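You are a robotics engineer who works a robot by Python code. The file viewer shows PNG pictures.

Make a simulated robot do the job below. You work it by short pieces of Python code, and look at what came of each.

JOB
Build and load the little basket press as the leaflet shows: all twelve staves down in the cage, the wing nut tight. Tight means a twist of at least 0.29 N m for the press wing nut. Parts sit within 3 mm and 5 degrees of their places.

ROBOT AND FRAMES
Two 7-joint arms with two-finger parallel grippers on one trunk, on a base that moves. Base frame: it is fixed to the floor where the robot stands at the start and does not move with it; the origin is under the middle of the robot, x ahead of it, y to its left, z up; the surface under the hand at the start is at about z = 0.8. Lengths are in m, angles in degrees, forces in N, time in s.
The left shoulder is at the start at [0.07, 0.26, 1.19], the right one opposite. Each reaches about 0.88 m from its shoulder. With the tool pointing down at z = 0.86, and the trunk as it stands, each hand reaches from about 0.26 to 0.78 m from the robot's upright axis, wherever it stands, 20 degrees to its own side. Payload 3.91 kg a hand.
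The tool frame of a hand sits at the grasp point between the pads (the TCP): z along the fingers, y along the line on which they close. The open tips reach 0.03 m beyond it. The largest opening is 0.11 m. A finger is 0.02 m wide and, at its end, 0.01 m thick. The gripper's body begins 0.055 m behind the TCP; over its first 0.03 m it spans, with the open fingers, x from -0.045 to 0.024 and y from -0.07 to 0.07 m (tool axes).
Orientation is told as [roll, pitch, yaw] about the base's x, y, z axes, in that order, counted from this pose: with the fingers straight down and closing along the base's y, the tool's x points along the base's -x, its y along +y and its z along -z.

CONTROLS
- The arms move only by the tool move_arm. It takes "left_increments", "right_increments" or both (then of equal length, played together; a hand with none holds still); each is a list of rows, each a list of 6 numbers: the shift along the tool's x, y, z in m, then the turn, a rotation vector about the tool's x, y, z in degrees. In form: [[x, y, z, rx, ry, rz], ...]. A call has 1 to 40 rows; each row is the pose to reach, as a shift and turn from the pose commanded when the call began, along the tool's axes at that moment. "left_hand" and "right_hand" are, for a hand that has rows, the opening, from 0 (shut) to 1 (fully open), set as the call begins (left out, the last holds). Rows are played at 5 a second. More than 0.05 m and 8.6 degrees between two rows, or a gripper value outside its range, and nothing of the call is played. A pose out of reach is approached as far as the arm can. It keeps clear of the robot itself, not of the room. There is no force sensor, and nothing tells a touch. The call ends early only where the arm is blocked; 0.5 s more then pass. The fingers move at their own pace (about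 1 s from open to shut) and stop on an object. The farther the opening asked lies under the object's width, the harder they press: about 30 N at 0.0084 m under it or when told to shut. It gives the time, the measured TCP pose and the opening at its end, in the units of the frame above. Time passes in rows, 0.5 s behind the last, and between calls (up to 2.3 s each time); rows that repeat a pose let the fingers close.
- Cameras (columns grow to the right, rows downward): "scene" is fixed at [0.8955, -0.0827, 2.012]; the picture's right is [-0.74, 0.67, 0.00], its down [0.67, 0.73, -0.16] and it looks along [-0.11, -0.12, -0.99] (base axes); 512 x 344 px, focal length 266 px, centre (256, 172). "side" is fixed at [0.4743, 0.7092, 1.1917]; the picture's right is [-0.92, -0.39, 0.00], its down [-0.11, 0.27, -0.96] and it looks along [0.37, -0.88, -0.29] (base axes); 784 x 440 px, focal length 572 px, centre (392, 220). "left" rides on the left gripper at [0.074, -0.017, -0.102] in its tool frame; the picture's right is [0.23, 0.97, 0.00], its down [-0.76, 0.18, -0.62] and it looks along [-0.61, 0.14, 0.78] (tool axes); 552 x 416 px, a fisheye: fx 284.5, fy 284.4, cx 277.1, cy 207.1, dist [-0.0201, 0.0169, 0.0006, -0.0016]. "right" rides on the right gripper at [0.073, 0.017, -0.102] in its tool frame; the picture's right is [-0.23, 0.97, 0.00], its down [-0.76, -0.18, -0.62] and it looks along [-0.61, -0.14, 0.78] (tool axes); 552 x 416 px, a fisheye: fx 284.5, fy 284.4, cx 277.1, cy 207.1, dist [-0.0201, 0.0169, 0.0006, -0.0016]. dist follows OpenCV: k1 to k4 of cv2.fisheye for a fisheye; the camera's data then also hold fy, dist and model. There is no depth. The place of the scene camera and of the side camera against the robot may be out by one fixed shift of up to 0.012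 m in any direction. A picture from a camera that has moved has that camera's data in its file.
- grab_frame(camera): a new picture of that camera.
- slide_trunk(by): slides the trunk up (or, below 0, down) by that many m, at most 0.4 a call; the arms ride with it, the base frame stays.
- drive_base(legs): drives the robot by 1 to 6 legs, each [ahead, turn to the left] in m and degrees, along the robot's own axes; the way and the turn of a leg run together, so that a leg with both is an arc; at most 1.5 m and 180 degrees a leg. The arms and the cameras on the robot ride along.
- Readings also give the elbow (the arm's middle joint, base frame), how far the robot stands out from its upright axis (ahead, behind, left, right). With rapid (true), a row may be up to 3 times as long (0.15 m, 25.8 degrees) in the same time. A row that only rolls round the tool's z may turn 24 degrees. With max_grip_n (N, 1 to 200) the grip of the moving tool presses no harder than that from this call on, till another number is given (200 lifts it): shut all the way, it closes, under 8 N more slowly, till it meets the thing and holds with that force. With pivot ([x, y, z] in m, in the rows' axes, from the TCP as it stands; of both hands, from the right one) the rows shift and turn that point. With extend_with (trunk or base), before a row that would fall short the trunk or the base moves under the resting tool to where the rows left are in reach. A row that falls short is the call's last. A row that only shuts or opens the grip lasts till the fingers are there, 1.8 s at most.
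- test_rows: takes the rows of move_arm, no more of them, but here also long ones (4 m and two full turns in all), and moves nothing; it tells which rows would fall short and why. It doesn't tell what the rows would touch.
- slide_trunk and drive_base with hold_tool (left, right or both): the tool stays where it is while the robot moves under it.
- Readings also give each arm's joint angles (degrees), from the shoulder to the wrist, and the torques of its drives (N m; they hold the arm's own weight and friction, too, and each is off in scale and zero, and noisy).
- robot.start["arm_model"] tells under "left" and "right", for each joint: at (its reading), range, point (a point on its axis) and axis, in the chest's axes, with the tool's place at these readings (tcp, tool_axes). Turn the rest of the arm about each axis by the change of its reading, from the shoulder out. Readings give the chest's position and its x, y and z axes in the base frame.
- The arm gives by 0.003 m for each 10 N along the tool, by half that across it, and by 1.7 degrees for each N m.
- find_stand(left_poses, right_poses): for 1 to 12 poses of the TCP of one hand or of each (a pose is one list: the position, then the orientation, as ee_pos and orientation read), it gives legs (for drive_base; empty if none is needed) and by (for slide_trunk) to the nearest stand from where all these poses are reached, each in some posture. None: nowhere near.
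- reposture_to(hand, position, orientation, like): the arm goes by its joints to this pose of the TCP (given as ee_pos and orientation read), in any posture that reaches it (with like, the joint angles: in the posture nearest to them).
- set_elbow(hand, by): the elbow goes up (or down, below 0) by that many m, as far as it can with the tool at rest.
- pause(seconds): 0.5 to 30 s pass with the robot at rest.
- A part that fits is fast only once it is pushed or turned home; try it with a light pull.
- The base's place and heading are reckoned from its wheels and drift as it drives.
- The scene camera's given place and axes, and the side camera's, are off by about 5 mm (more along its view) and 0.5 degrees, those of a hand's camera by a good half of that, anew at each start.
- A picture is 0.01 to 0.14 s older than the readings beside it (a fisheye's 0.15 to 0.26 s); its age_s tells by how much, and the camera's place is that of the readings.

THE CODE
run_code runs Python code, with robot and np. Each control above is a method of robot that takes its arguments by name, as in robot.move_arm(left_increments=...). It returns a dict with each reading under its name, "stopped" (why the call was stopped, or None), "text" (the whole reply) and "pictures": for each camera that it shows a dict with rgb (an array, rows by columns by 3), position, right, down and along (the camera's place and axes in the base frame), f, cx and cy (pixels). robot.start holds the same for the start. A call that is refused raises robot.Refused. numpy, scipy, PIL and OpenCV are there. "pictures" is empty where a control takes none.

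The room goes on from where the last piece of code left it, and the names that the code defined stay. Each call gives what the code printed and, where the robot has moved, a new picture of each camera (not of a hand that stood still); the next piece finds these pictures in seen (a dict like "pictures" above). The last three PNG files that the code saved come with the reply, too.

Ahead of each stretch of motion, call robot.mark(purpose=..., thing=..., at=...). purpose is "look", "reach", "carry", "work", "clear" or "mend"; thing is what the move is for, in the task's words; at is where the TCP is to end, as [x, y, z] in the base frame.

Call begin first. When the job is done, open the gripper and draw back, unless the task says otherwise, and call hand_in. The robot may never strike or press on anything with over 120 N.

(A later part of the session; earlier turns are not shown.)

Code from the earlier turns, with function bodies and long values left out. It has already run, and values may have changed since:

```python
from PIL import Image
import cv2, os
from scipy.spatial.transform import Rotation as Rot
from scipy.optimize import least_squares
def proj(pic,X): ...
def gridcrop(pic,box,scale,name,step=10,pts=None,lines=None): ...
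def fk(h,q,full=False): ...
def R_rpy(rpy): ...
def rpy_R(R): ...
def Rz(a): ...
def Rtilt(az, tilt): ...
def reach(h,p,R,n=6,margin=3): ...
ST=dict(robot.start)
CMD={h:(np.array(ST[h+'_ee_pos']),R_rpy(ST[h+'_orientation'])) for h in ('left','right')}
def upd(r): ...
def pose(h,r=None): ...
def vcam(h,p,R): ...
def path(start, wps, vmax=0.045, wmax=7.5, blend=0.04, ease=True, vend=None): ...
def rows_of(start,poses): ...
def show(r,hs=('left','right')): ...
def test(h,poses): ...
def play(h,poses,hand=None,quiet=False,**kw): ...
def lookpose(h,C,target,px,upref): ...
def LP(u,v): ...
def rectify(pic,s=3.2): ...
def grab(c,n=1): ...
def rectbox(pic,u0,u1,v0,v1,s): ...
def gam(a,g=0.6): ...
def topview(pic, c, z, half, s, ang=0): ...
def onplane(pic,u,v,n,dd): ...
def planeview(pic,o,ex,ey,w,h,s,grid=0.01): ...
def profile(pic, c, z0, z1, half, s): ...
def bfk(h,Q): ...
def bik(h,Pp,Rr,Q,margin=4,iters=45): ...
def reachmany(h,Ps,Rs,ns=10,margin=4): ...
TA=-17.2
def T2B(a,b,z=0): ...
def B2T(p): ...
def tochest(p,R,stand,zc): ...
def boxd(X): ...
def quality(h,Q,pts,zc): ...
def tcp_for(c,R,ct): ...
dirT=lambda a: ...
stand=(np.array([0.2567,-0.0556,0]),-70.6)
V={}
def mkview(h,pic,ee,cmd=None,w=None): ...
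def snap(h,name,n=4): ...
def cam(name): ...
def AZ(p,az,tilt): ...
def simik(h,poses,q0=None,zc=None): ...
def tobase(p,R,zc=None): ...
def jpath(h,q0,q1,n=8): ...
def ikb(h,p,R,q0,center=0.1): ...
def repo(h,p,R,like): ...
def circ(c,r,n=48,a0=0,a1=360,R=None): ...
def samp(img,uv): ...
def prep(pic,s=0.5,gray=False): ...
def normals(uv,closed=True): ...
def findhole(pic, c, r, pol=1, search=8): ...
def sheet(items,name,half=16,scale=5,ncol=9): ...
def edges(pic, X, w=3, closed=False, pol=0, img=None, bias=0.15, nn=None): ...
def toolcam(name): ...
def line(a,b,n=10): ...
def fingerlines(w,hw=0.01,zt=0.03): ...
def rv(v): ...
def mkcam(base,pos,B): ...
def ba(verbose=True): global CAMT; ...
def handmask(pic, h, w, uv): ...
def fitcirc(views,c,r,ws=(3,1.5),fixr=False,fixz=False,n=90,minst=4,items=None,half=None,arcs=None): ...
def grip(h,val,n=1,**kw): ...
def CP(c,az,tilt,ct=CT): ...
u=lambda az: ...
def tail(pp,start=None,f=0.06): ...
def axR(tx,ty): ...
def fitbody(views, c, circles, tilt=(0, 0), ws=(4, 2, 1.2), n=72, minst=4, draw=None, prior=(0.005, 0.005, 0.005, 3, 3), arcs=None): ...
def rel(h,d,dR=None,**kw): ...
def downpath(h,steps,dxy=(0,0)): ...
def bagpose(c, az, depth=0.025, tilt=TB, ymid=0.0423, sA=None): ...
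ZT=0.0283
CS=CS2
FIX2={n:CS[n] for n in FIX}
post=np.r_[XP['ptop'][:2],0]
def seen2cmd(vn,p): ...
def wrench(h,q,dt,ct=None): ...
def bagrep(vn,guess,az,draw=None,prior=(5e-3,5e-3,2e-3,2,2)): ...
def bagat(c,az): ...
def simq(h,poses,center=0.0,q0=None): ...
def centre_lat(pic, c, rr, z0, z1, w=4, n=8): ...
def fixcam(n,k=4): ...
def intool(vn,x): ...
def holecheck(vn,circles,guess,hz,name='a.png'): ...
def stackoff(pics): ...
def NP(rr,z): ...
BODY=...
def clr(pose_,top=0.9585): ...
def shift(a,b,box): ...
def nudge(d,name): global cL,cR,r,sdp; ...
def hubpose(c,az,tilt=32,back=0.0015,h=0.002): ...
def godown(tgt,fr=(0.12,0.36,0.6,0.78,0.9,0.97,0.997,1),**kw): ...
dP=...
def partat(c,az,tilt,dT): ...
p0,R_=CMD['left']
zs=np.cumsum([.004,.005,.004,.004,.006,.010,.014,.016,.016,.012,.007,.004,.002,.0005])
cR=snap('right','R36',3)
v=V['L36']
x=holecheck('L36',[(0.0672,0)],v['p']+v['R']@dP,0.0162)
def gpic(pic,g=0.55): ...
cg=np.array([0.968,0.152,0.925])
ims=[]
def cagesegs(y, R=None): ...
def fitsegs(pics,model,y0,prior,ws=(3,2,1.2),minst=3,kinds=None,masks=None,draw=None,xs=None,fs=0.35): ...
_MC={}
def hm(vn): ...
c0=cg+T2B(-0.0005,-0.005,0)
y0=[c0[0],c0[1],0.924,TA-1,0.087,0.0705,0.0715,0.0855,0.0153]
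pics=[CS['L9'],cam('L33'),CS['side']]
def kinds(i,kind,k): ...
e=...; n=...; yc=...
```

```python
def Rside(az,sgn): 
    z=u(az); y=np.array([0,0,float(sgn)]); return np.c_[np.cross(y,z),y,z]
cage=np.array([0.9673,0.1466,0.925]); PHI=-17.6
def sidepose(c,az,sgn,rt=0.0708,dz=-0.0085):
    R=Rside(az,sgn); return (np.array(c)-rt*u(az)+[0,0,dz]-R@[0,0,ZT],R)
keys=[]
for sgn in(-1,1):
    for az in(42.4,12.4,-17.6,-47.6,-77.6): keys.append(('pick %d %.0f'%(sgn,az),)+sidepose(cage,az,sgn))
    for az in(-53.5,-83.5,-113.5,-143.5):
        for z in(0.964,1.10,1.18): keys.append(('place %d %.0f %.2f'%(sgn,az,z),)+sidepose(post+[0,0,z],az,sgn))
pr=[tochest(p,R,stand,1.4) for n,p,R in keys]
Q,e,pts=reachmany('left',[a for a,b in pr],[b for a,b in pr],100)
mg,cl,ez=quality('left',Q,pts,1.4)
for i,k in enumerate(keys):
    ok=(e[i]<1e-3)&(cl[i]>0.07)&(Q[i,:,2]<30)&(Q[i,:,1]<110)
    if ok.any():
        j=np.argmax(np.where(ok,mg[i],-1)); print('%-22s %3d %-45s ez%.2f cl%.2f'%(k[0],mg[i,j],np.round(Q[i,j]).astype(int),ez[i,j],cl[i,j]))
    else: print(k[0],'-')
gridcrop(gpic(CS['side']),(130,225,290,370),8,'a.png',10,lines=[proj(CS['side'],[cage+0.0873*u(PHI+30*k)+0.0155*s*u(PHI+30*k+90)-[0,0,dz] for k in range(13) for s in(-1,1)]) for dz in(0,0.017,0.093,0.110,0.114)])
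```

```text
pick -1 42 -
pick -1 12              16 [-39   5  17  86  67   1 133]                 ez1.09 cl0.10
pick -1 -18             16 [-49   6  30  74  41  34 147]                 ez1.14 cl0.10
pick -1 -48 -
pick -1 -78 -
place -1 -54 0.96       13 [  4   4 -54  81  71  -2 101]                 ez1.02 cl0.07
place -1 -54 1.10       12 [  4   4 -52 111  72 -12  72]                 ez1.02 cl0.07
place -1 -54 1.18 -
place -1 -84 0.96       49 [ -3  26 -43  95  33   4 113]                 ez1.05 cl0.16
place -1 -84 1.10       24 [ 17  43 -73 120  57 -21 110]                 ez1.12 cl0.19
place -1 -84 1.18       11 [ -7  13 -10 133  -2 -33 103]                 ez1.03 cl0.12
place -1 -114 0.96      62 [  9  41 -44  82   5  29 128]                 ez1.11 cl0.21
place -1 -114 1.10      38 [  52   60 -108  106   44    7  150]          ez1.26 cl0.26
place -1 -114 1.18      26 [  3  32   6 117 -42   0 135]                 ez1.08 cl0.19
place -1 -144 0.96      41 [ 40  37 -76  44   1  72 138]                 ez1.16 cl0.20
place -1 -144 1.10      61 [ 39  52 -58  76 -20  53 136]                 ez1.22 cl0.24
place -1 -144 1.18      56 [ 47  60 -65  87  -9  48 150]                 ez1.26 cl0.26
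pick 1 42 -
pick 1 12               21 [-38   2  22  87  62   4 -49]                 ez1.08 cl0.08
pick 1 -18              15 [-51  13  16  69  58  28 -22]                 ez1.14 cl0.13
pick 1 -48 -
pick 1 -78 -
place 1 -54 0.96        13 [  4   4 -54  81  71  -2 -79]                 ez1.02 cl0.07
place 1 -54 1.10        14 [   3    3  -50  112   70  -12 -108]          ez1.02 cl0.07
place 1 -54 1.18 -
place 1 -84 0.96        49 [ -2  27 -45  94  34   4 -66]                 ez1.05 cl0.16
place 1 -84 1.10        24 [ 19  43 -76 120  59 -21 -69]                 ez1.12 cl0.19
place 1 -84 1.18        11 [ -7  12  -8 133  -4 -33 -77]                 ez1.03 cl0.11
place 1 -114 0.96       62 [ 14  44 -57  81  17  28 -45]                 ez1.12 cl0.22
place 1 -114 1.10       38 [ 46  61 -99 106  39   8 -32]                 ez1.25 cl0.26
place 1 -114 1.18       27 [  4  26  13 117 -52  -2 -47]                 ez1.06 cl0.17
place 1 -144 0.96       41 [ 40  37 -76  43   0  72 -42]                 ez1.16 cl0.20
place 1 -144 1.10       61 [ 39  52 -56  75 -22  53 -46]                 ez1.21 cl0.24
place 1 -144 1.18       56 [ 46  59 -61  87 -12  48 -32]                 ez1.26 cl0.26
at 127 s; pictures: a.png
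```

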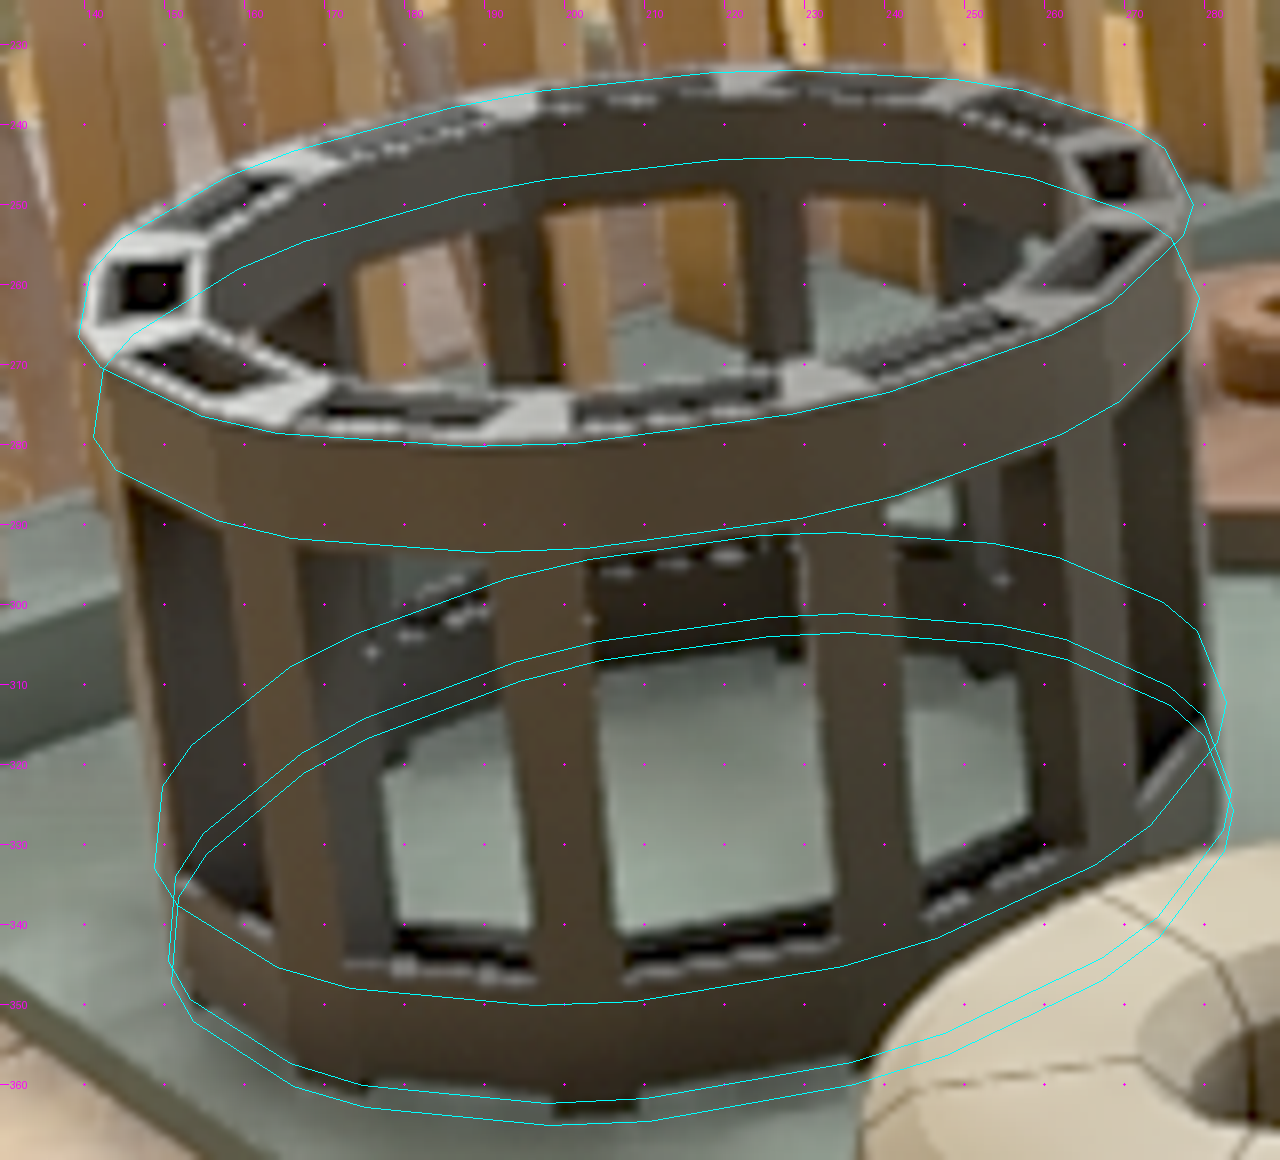

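```python
def RT(az,tilt,roll): return Rtilt(az,tilt)@Rz(roll)
print(np.abs(RT(-17.6,90,-90)-Rside(-17.6,1)).max())
gC=sidepose(cage,PHI,1,rt=0.0698)
preC=(gC[0]-0.05*u(PHI),gC[1])
p0,R_=CMD['left']
wA=[(p0-0.075*R_[:,2],R_),(np.array([0.72,-0.33,1.02]),RT(-85,45,-15)),(np.array([0.78,-0.08,0.96]),RT(-55,65,-45)),(np.array([0.785,0.12,0.93]),RT(-25,85,-80)),(preC[0]-0.015*u(PHI),gC[1]),preC]
ppA=path(CMD['left'],wA,blend=0.04,vmax=0.042,wmax=8.3)
print(len(ppA),test('left',ppA+[gC])); qs=simq('left',ppA+[gC]); print(qs[2::3].round())
azC=-113.5
def cagep(c,az): return sidepose(c,az,1,rt=0.0698)
wB=[cagep(cage+[0,0,0.03],PHI),cagep([0.92,-0.05,1.0],-45),cagep([0.80,-0.30,1.08],-85),cagep([0.70,-0.42,1.18],-108),cagep(post+[0,0,1.18],azC),cagep(post+[0,0,0.964],azC)]
ppB=path(gC,wB,blend=0.03,vmax=0.045,wmax=8.3); print(len(ppB))
print(simq('left',ppB,q0=qs[-1,:7])[1::3].round())
print(test('left',ppA[1::3]+[preC,gC]+ppB[1::2]+ppB[-1:]))
```

```text
7.688091095779138e-17
24 every row is in reach
[[  69.   48.  -85.  117.  -56.  -38.  -58.    0.]
 [  47.   69.  -84.  130.  -19.  -48.  -77.    0.]
 [  14.   76.  -89.  132.   48.  -38. -110.    0.]
 [  -7.   71.  -93.  125.   84.  -20. -106.    0.]
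 [ -46.   57.  -52.  112.   83.   -6.  -85.    0.]
 [ -56.   38.  -33.   97.   83.    7.  -61.    0.]
 [ -57.   23.  -17.   80.   84.   14.  -30.    0.]
 [ -52.   18.   -7.   62.   82.   17.   -9.    0.]]
24
[[-57.  28. -10.  77.  80.  12. -16.   0.]
 [-59.  40. -18.  94.  78.  17. -28.   0.]
 [-58.  55. -23. 108.  70.  19. -39.   0.]
 [-50.  70. -24. 118.  56.  18. -42.   0.]
 [-37.  81. -21. 127.  40.  13. -38.   0.]
 [ -0.  63. -26. 122.   3.   4. -37.   0.]
 [  6.  50. -34. 105.  -1.  13. -46.   0.]
 [  7.  41. -38.  85.   0.  27. -54.   0.]]
every row is in reach
at 127 s; pictures: scene, side
```

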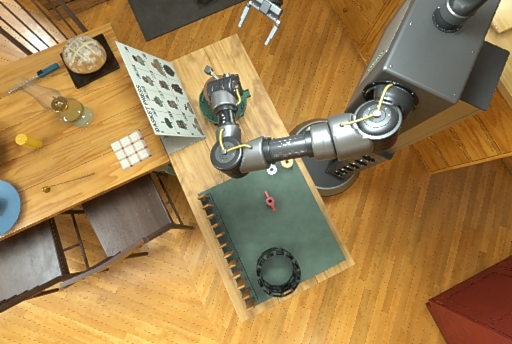

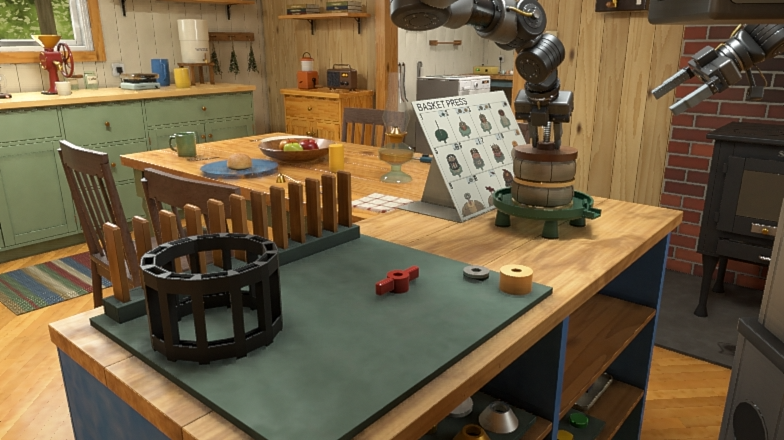

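```python
A0=(p0-0.075*R_[:,2],R_)
def W(x,y,z,az,t,ro): return (np.array([x,y,z]),RT(az,t,ro))
var={
 'a':[A0,W(0.76,-0.33,1.0,-70,35,-20),W(0.82,-0.08,0.96,-30,45,-55),W(0.81,0.12,0.93,-15,70,-80)],
 'b':[A0,W(0.70,-0.35,0.99,-85,55,-20),W(0.72,-0.12,0.93,-55,75,-60),W(0.77,0.10,0.92,-25,88,-85)],
 'c':[A0,W(0.72,-0.35,0.99,-60,45,-20),W(0.76,-0.12,0.94,-20,60,-60),W(0.79,0.10,0.92,-5,80,-85)],
 'd':[A0,W(0.66,-0.36,0.99,-75,55,-25),W(0.68,-0.14,0.94,-35,72,-60),W(0.74,0.10,0.92,-10,85,-85)]}
PPV={}
for k,w in var.items():
    pp=path(CMD['left'],w+[(preC[0]-0.015*u(PHI),gC[1]),preC],blend=0.04,vmax=0.042,wmax=8.3); PPV[k]=pp
    print(k,len(pp),test('left',pp+[gC])[:120]); print(simq('left',pp+[gC],center=0.02)[3::4].round(0)[:,:7].astype(int).tolist())
```

```text
a 26 every row is in reach
[[65, 52, -83, 120, -57, -42, -50], [40, 72, -77, 128, -28, -54, -49], [1, 76, -74, 132, 50, -58, -83], [-28, 70, -61, 130, 81, -51, -80], [-60, 44, -28, 113, 79, -22, -59], [-58, 15, -1, 77, 71, 18, -23]]
b 24 every row is in reach
[[55, 56, -80, 122, -37, -46, -70], [4, 64, -72, 125, 45, -33, -115], [-26, 53, -60, 117, 70, -10, -104], [-48, 35, -36, 102, 75, 10, -74], [-56, 11, -3, 85, 67, 27, -39], [-53, 6, 20, 72, 54, 35, -26]]
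c 27 every row is in reach
[[64, 50, -84, 120, -56, -48, -49], [34, 61, -80, 128, 4, -71, -77], [-16, 37, -42, 130, 76, -51, -145], [-36, 19, -19, 127, 66, -33, -124], [-50, 10, -6, 116, 60, -12, -86], [-56, 3, 12, 93, 55, 15, -44], [-50, 8, 26, 73, 46, 33, -30]]
d 26 every row is in reach
[[58, 51, -81, 122, -45, -51, -58], [6, 50, -67, 129, 53, -51, -132], [-27, 33, -46, 126, 68, -22, -132], [-44, 16, -29, 117, 68, -1, -106], [-55, 5, -8, 102, 65, 16, -66], [-55, 3, 17, 79, 55, 32, -31]]
at 127 s; pictures: scene, side
```

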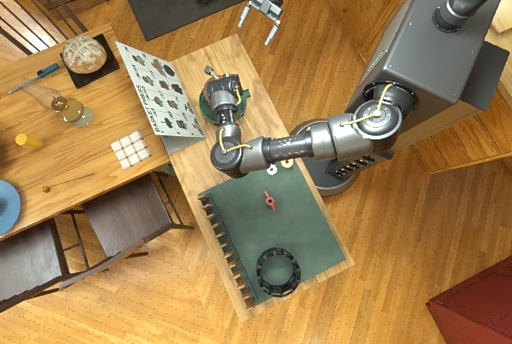

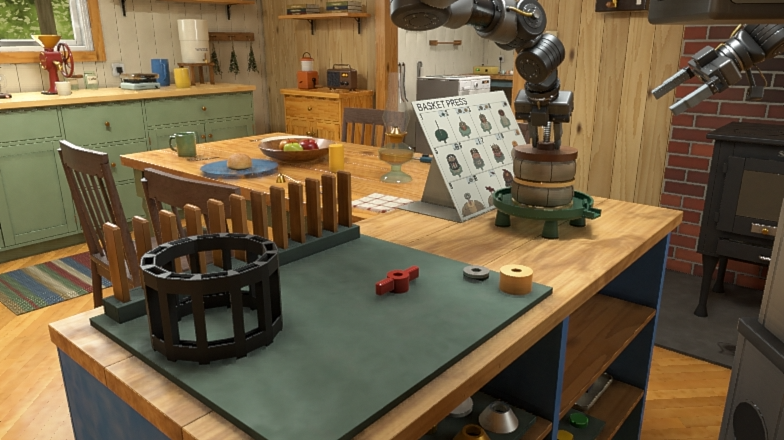

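```python
w=[A0,W(0.70,-0.35,1.0,-85,55,-20),W(0.72,-0.12,0.965,-55,75,-60),W(0.765,0.10,0.945,-25,88,-85),(preC[0]-0.015*u(PHI)+[0,0,0.003],gC[1]),preC]
pp=path(CMD['left'],w,blend=0.04,vmax=0.04,wmax=8.0,vend=0.2)
tx=test('left',pp+[gC]); print(len(pp),tx, min((p+BODY@R.T)[:,2].min() for p,R in pp[:-6]))
if 'every' in tx:
    robot.mark(purpose='clear',thing='press plate',at=list(A0[0]))
    r=grip('left',0.45,quiet=True)
    robot.mark(purpose='reach',thing='cage',at=list(gC[0]))
    r=play('left',tail(pp))
    cL=snap('left','L37',4); cR=snap('right','R37',3); sdp=fixcam('side',4)
    print('plate',fitbody(['R37'],post+[0,0,0.975],[(0.0672,0)],ws=(3,2,1.2),prior=(1e-3,1e-3,3e-3,1,1)))
    L=[proj(cL,[cage+0.0873*u(PHI+30*k)+0.0155*s*u(PHI+30*k+90)-[0,0,dz] for k in range(2,9) for s in(-1,0,1)]) for dz in(0,0.0175,0.090,0.113)]
    gridcrop(gpic(cL),(0,0,420,280),3.3,'a.png',20,lines=L)
```

```text
26 every row is in reach 0.8818441155296979
t=133.4 stopped=None
 left p=[0.8273 0.1918 0.9159] rpy=[90.2, 0.2, -107.6] w=0.0495 err mm=[ 1.2  0.4 -0.6] deg=[ 0.1 -0.3 -0. ]
   q=[-52.7, 11.8, 7.8, 67.4, 68.5, 27.9, -16.6] tq=[-13.2, 4.89, 2.74, 2.03, 1.95, 0.02, -0.14]
plate (array([ 0.6386, -0.5582,  0.9741,  0.0097, -0.0763]), np.float64(0.1039528917780968), 75)
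at 133 s; pictures: scene, left, side, a.png
```

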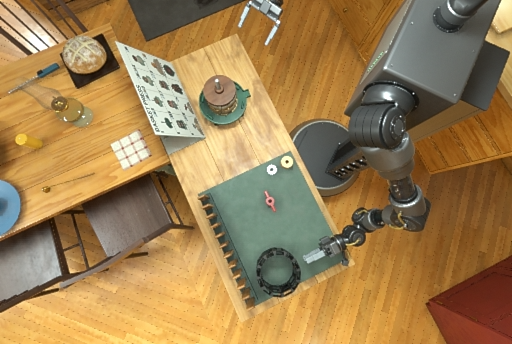

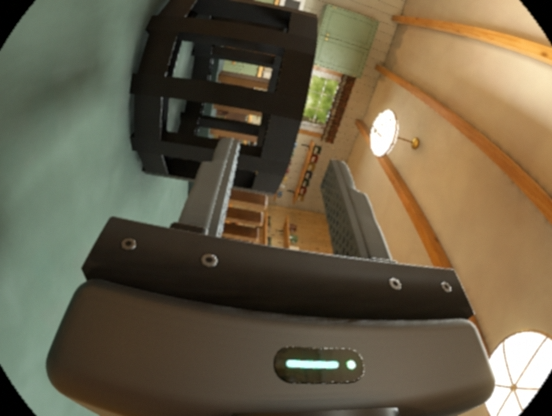

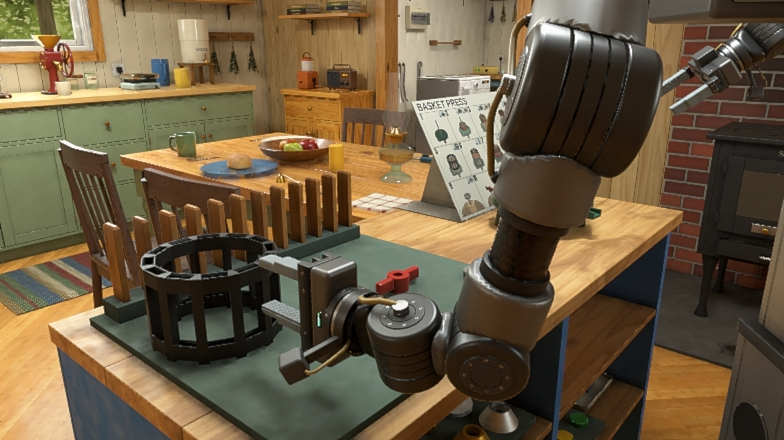

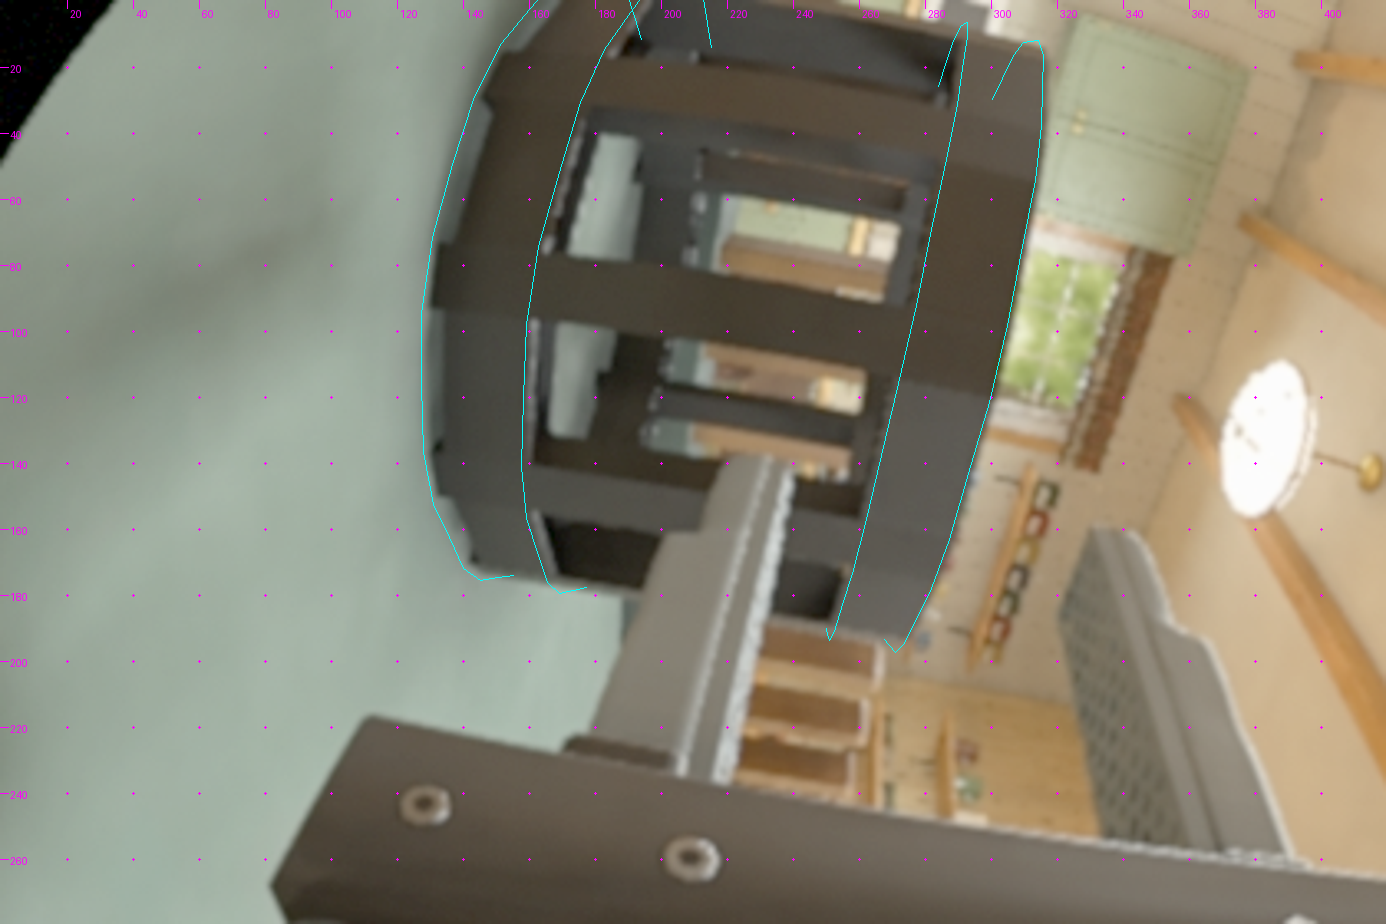

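```python
def cageside(y):
    # y: cx,cy,ztop,phi,tx,ty,Ro,hl,h1,h2,h3
    c=np.array(y[:3]); R=axR(y[4],y[5]); Ro,hl,h1,h2,h3=y[6:11]; ez=R[:,2]; out=[]
    for k in range(12):
        er=R@u(y[3]+30*k); et=R@u(y[3]+30*k+90)
        f=lambda t0,a0,t1,a1,n: line(c+Ro*er+t0*et-a0*ez,c+Ro*er+t1*et-a1*ez,n)
        out+=[('top',k,f(-hl*.9,0,hl*.9,0,5)),('h1',k,f(-hl*.7,h1,hl*.7,h1,5)),('h2',k,f(-hl*.7,h2,hl*.7,h2,5)),('h3',k,f(-hl*.7,h3,hl*.7,h3,5)),('v1',k,f(hl,h1+.006,hl,h2-.006,8)),('v2',k,f(-hl,h1+.006,-hl,h2-.006,8))]
    return out
def facing(pics,y,lim=0.3):
    def kinds(i,kind,k):
        er=u(y[3]+30*k); d=pics[i]['position']-np.array(y[:3])-y[6]*er; d[2]=0
        return d@er/np.linalg.norm(d)>lim
    return kinds
y0=[0.9673,0.1466,0.925,PHI,0,0,0.0873,0.0155,0.0175,0.088,0.108]
pics=[cam('L37'),CS['L9'],cam('L33'),CS['side']]
ys,e,n=fitsegs(pics,cageside,y0,[.003,.003,.002,1,.05,.05,.001,.001,.002,.003,.003],ws=(3,2,1.2),minst=2.5,kinds=facing(pics,y0),masks=[hm('L37'),hm('L9'),hm('L33'),None],draw=['a.png',None,None,'b.png']); print(ys,e,n)
PP_=[.003,.003,.002,1,.1,.1]+[1e-6]*5
y1,e,n=fitsegs(pics[:1],cageside,ys,PP_,ws=(2,1.2),minst=2.5,kinds=facing(pics,ys),masks=[hm('L37')]); print(y1,e,n)
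v=V['L37']; print('cage in tool',v['R'].T@(y1[:3]-v['p']), 'via cmd', v['cmd'][1].T@(ys[:3]-v['cmd'][0]))
```

```text
[  0.9677   0.1461   0.9258 -17.7772   0.1893   0.0091   0.0866   0.016    0.02     0.0886   0.1099] 0.31150546103325516 443
[  0.9685   0.1462   0.9261 -17.2735   0.0568  -0.044    0.0866   0.016    0.02     0.0886   0.1099] 0.283771168415647 121
cage in tool [-0.0003  0.0092  0.1488] via cmd [-0.0003  0.0093  0.1486]
at 133 s; pictures: a.png, b.png
```

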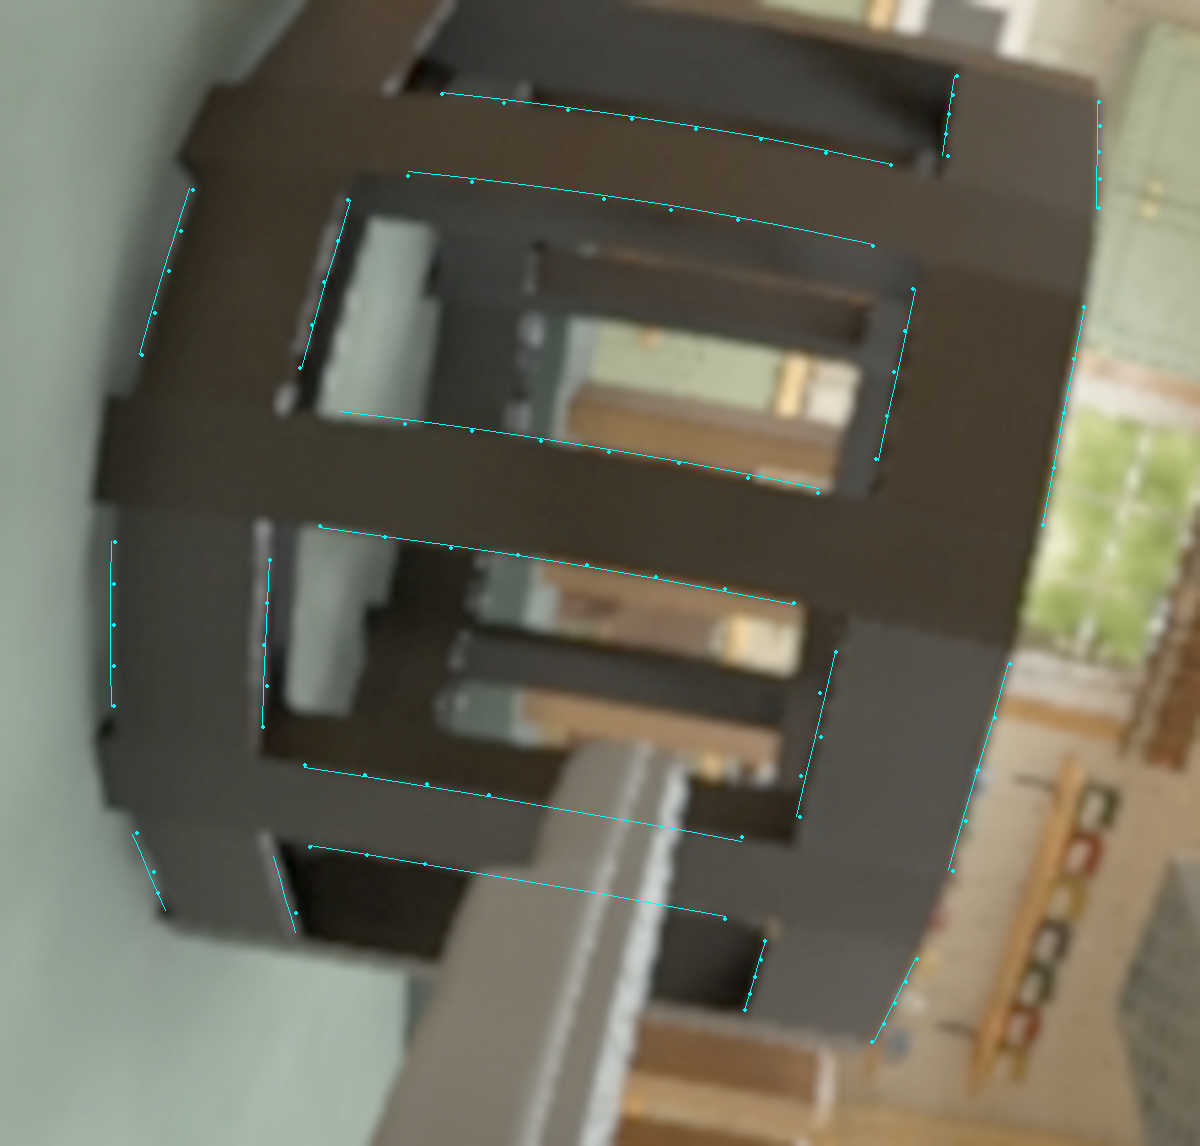

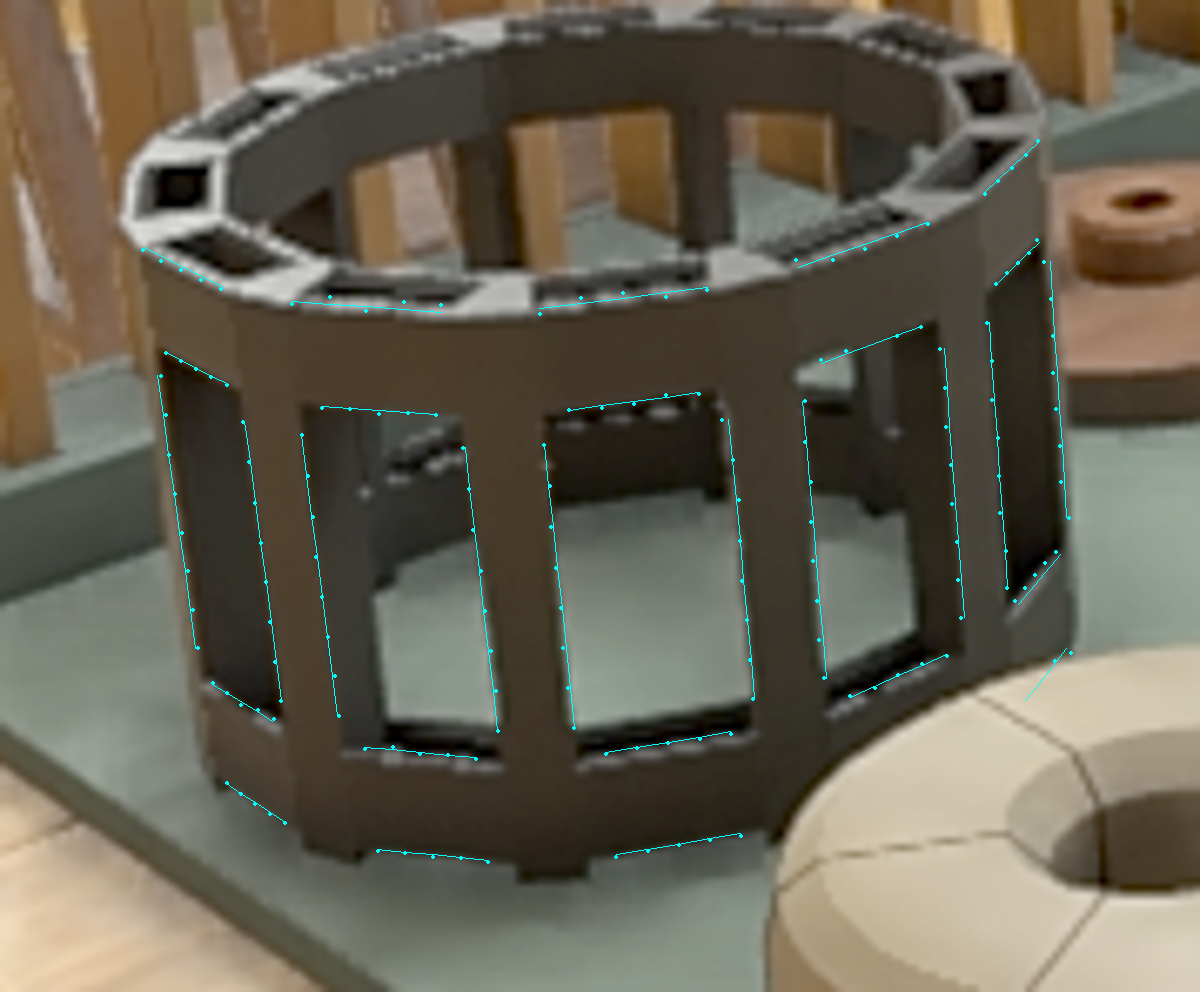

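```python
p0,R_=CMD['left']; d=0.0505*u(PHI)+np.array([0,0,-0.0007])
r=play('left',[(p0+d*f,R_) for f in(0.1,0.3,0.52,0.7,0.84,0.94,0.99,1)])
e=pose('left')[0]-CMD['left'][0]
CD=list(ys[6:11])
def cagefit(views,y0,draw=None,prior=(.004,.004,.004,2,2,2),ws=(4,2.5,1.5,1.2)):
    pics=[cam(v) if v in V else FIX2[v] for v in views]; y0=np.r_[y0[:6],CD]
    y,e,n=fitsegs(pics,cageside,y0,list(prior)+[1e-6]*5,ws=ws,minst=2.5,kinds=facing(pics,y0),masks=[hm(v) if v in V else None for v in views],draw=draw); print('cage',views,y[:6],round(e,2),n); return y[:6]
def cagetool(vn,y):
    v=V[vn]; Rg=axR(y[4],y[5])@Rz(y[3]); return v['R'].T@(y[:3]-v['p']),v['R'].T@Rg
if np.abs(e).max()<0.003:
    tq_free=np.array(ST['left_joint torques'])
    r=grip('left',0.0,max_grip_n=200)
    cL=snap('left','L38',4); y38=cagefit(['L38'],ys); print(cagetool('L38',y38))
    robot.mark(purpose='carry',thing='cage',at=list(cagep(post+[0,0,0.964],azC)[0]))
    r=play('left',downpath('left',[-.003,-.006,-.008,-.006,-.0018,-.0002]))
    cL=snap('left','L39',4); y39=cagefit(['L39'],y38+[0,0,0.023,0,0,0],['a.png'],ws=(7,4,2.5,1.5,1.2)); print(cagetool('L39',y39))
    print(wrench('left',ST['left_joint angles'],np.array(ST['left_joint torques'])-tq_free,[0,0,0.098]))
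```

```text
t=135.3 stopped=None
 left p=[0.875  0.1759 0.915 ] rpy=[90.3, 0.2, -107.6] w=0.0495 err mm=[ 0.7 -0.2 -0.8] deg=[ 0.1 -0.3 -0. ]
   q=[-50.2, 16.1, 9.0, 66.5, 65.1, 24.4, -17.4] tq=[-11.67, 6.49, 2.88, 2.76, 1.83, -0.02, -0.19]
t=136.3 stopped=None
 left p=[0.8748 0.1757 0.9156] rpy=[90.2, -0.1, -107.6] w=0.0201 err mm=[ 0.5 -0.4 -0.2] deg=[-0.2 -0.2  0. ]
   q=[-50.5, 16.2, 9.0, 66.9, 64.9, 24.1, -17.3] tq=[-12.6, 4.56, 1.42, 1.71, 0.99, -0.17, -0.17]
cage ['L38'] [  0.9673   0.1461   0.927  -17.0206  -0.3262  -0.9572] 0.19 109
(array([0.0006, 0.0103, 0.0978]), array([[ 0.01  ,  0.9999, -0.0017],
       [ 0.0138,  0.0015,  0.9999],
       [ 0.9999, -0.01  , -0.0137]]))
t=137.9 stopped=None
 left p=[0.8754 0.1767 0.9391] rpy=[89.5, 0.0, -107.6] w=0.0215 err mm=[ 1.1  0.6 -1.7] deg=[0.2 0.5 0. ]
   q=[-55.4, 17.5, 8.2, 74.7, 64.8, 20.2, -19.8] tq=[-13.87, 8.01, 6.09, 3.86, 5.22, 0.96, -0.14]
cage ['L39'] [  0.9723   0.149    0.9464 -14.989   -0.0644   1.5487] 0.21 49
(array([0.0028, 0.0087, 0.101 ]), array([[ 0.0445,  0.999 ,  0.0095],
       [-0.0159, -0.0088,  0.9998],
       [ 0.9989, -0.0447,  0.0155]]))
(array([  3.101 ,  -2.5536, -10.7239]), array([-0.0008, -0.1609,  0.4094]), array([ 0.3017, -0.2976,  0.0627,  0.0577,  0.0023, -0.0093, -0.0054]))
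at 138 s; pictures: scene, left, side, a.png
```

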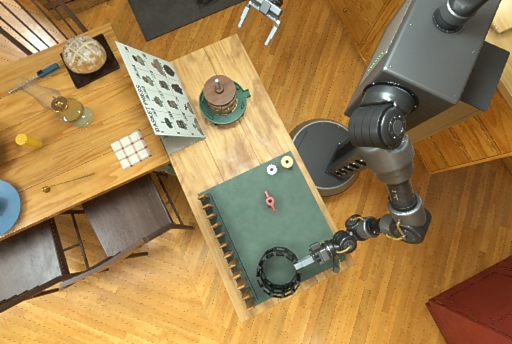

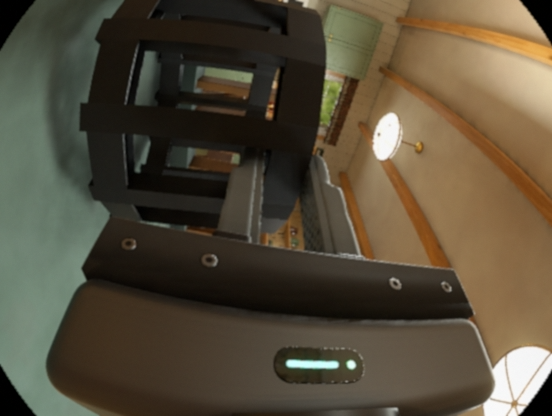

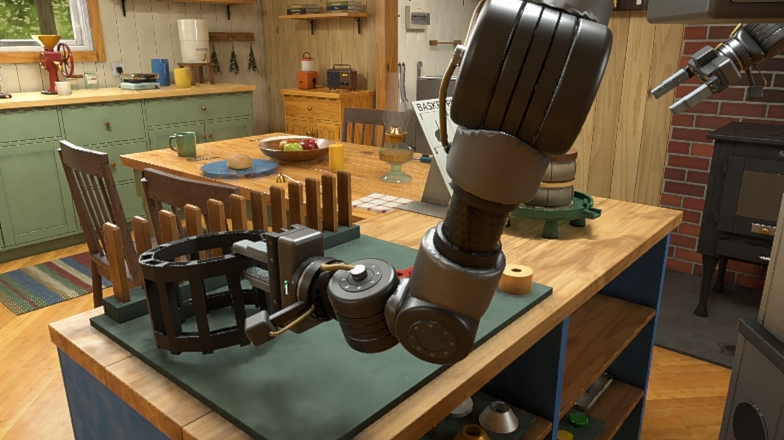

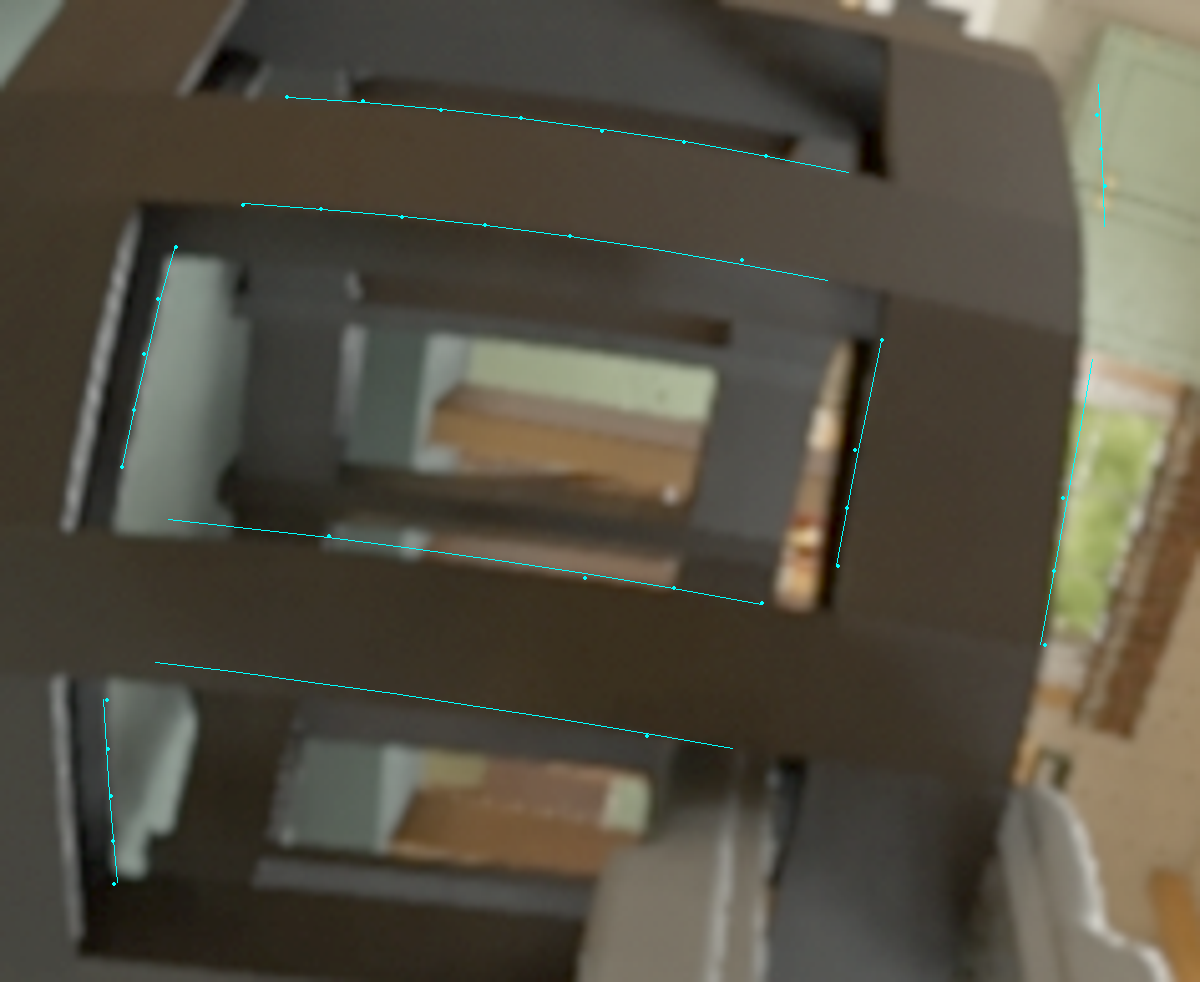

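```python
sdp=fixcam('side',6)
def tilted(y,ang,piv):
    Rr=rv(np.radians(ang)*u(PHI+90)); c=piv+Rr@(np.array(y[:3])-piv); w=Rot.from_matrix(Rr).as_rotvec(degrees=True); return np.r_[c,y[3],w[0],w[1]]
v=V['L39']; piv=v['p']+v['R']@[0,0,0.02]
best=None
for ang in(3,5,7,9):
    y0=tilted(np.r_[0.9677,0.1463,0.9258+0.023,-17.4,0,0],ang,piv)
    print(ang,end=' '); y=cagefit(['L39','side'],y0,ws=(4,2.5,1.5,1.2))
y39=cagefit(['L39','side'],tilted(np.r_[0.9677,0.1463,0.9258+0.023,-17.4,0,0],6,piv),['a.png','b.png'],ws=(6,4,2.5,1.5,1.2))
```

```text
3 cage ['L39', 'side'] [  0.9685   0.1471   0.9401 -17.9862   1.2519   5.7218] 0.24 226
5 cage ['L39', 'side'] [  0.9685   0.1471   0.9401 -17.9387   1.2398   5.7377] 0.28 227
7 cage ['L39', 'side'] [  0.9703   0.1474   0.9376 -17.1577   2.0055   7.3018] 0.33 232
9 cage ['L39', 'side'] [  0.971    0.1483   0.9381 -16.1923   1.8928   6.615 ] 0.36 230
cage ['L39', 'side'] [  0.9685   0.1471   0.94   -17.9344   1.25     5.7326] 0.27 226
at 138 s; pictures: a.png, b.png
```

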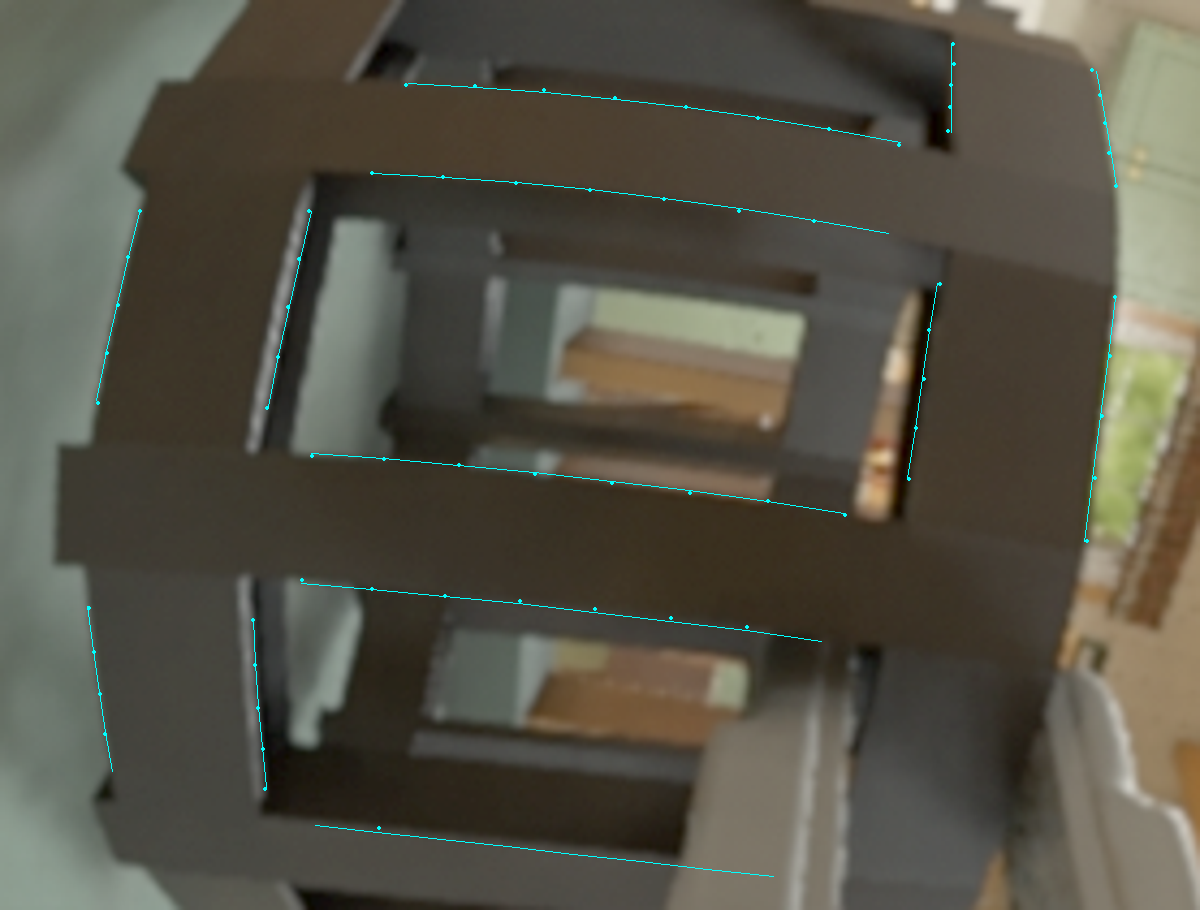

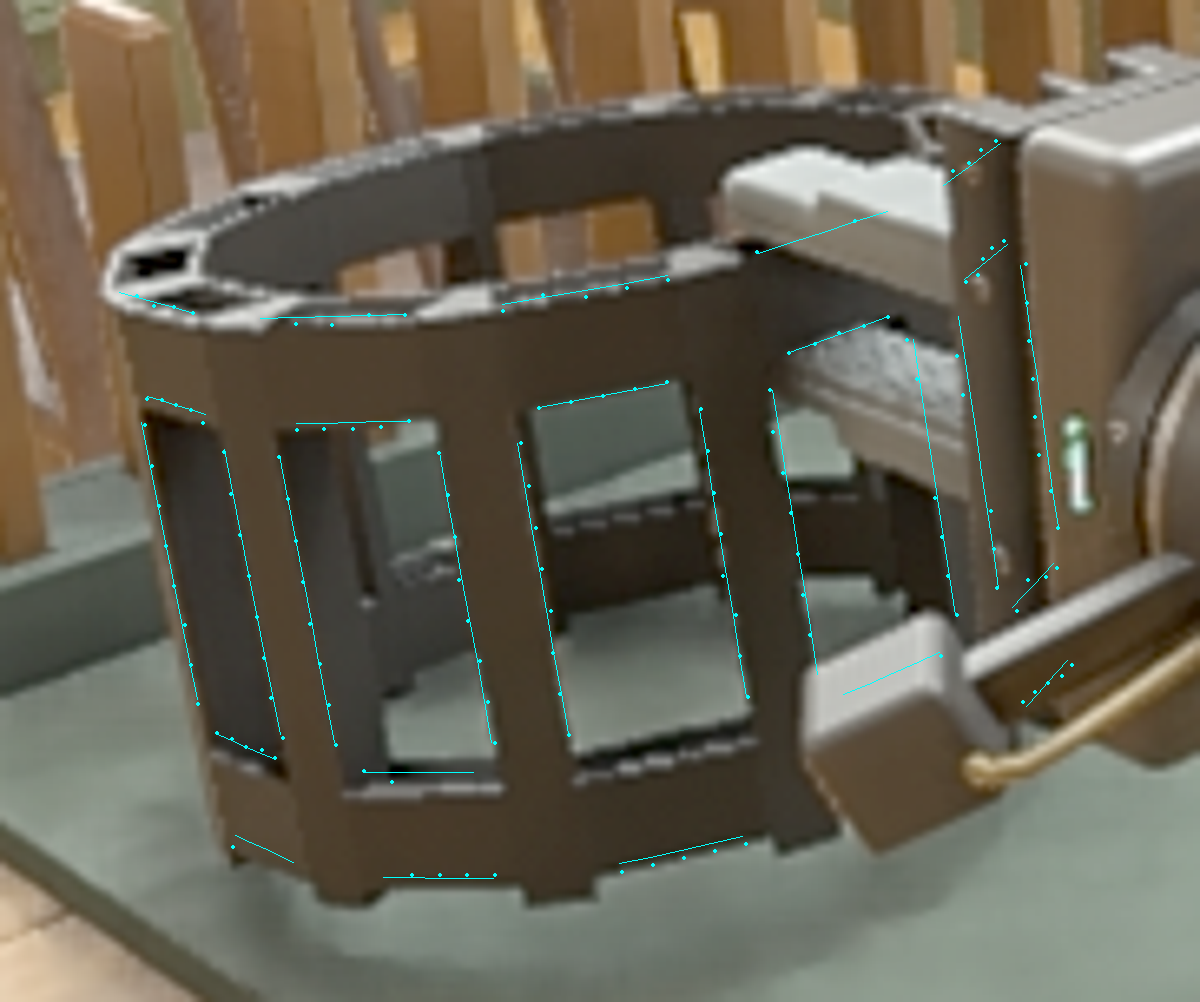

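```python
sd39=sdp
r=upd(robot.pause(seconds=2)); show(r,('left',))
cL=snap('left','L40',4); sdp=fixcam('side',6)
print(shift(sd39,sdp,(140,245,200,355)),shift(cam('L39'),cL,(70,60,150,200)))
y40=cagefit(['L40'],y39,['a.png'],ws=(6,4,2.5,1.5,1.2)); print(cagetool('L40',y40))
print(wrench('left',ST['left_joint angles'],np.array(ST['left_joint torques'])-tq_free,[0,0,0.098]))
```

```text
t=139.9 stopped=None
 left p=[0.8756 0.1765 0.939 ] rpy=[89.9, 0.1, -107.8] w=0.0216 err mm=[ 1.3  0.4 -1.8] deg=[ 0.1  0.1 -0.2]
   q=[-54.8, 17.2, 8.5, 73.9, 65.1, 20.9, -19.5] tq=[-13.31, 8.08, 6.38, 4.4, 5.16, 0.89, -0.23]
(array([-0.07, -0.19]), 0.99) (array([-0.83,  0.52]), 0.99)
cage ['L40'] [  0.9698   0.1459   0.9388 -17.668    1.9697   6.3842] 0.24 98
(array([0.    , 0.0003, 0.0993]), array([[ 0.0003,  1.    ,  0.0023],
       [-0.1156, -0.0023,  0.9933],
       [ 0.9933, -0.0006,  0.1156]]))
(array([  2.3397,  -1.0718, -10.7811]), array([-0.1054, -0.2146,  0.0417]), array([ 0.3853,  0.0911, -0.1747, -0.1643,  0.0205,  0.002 ,  0.005 ]))
at 140 s; pictures: scene, side, a.png
```

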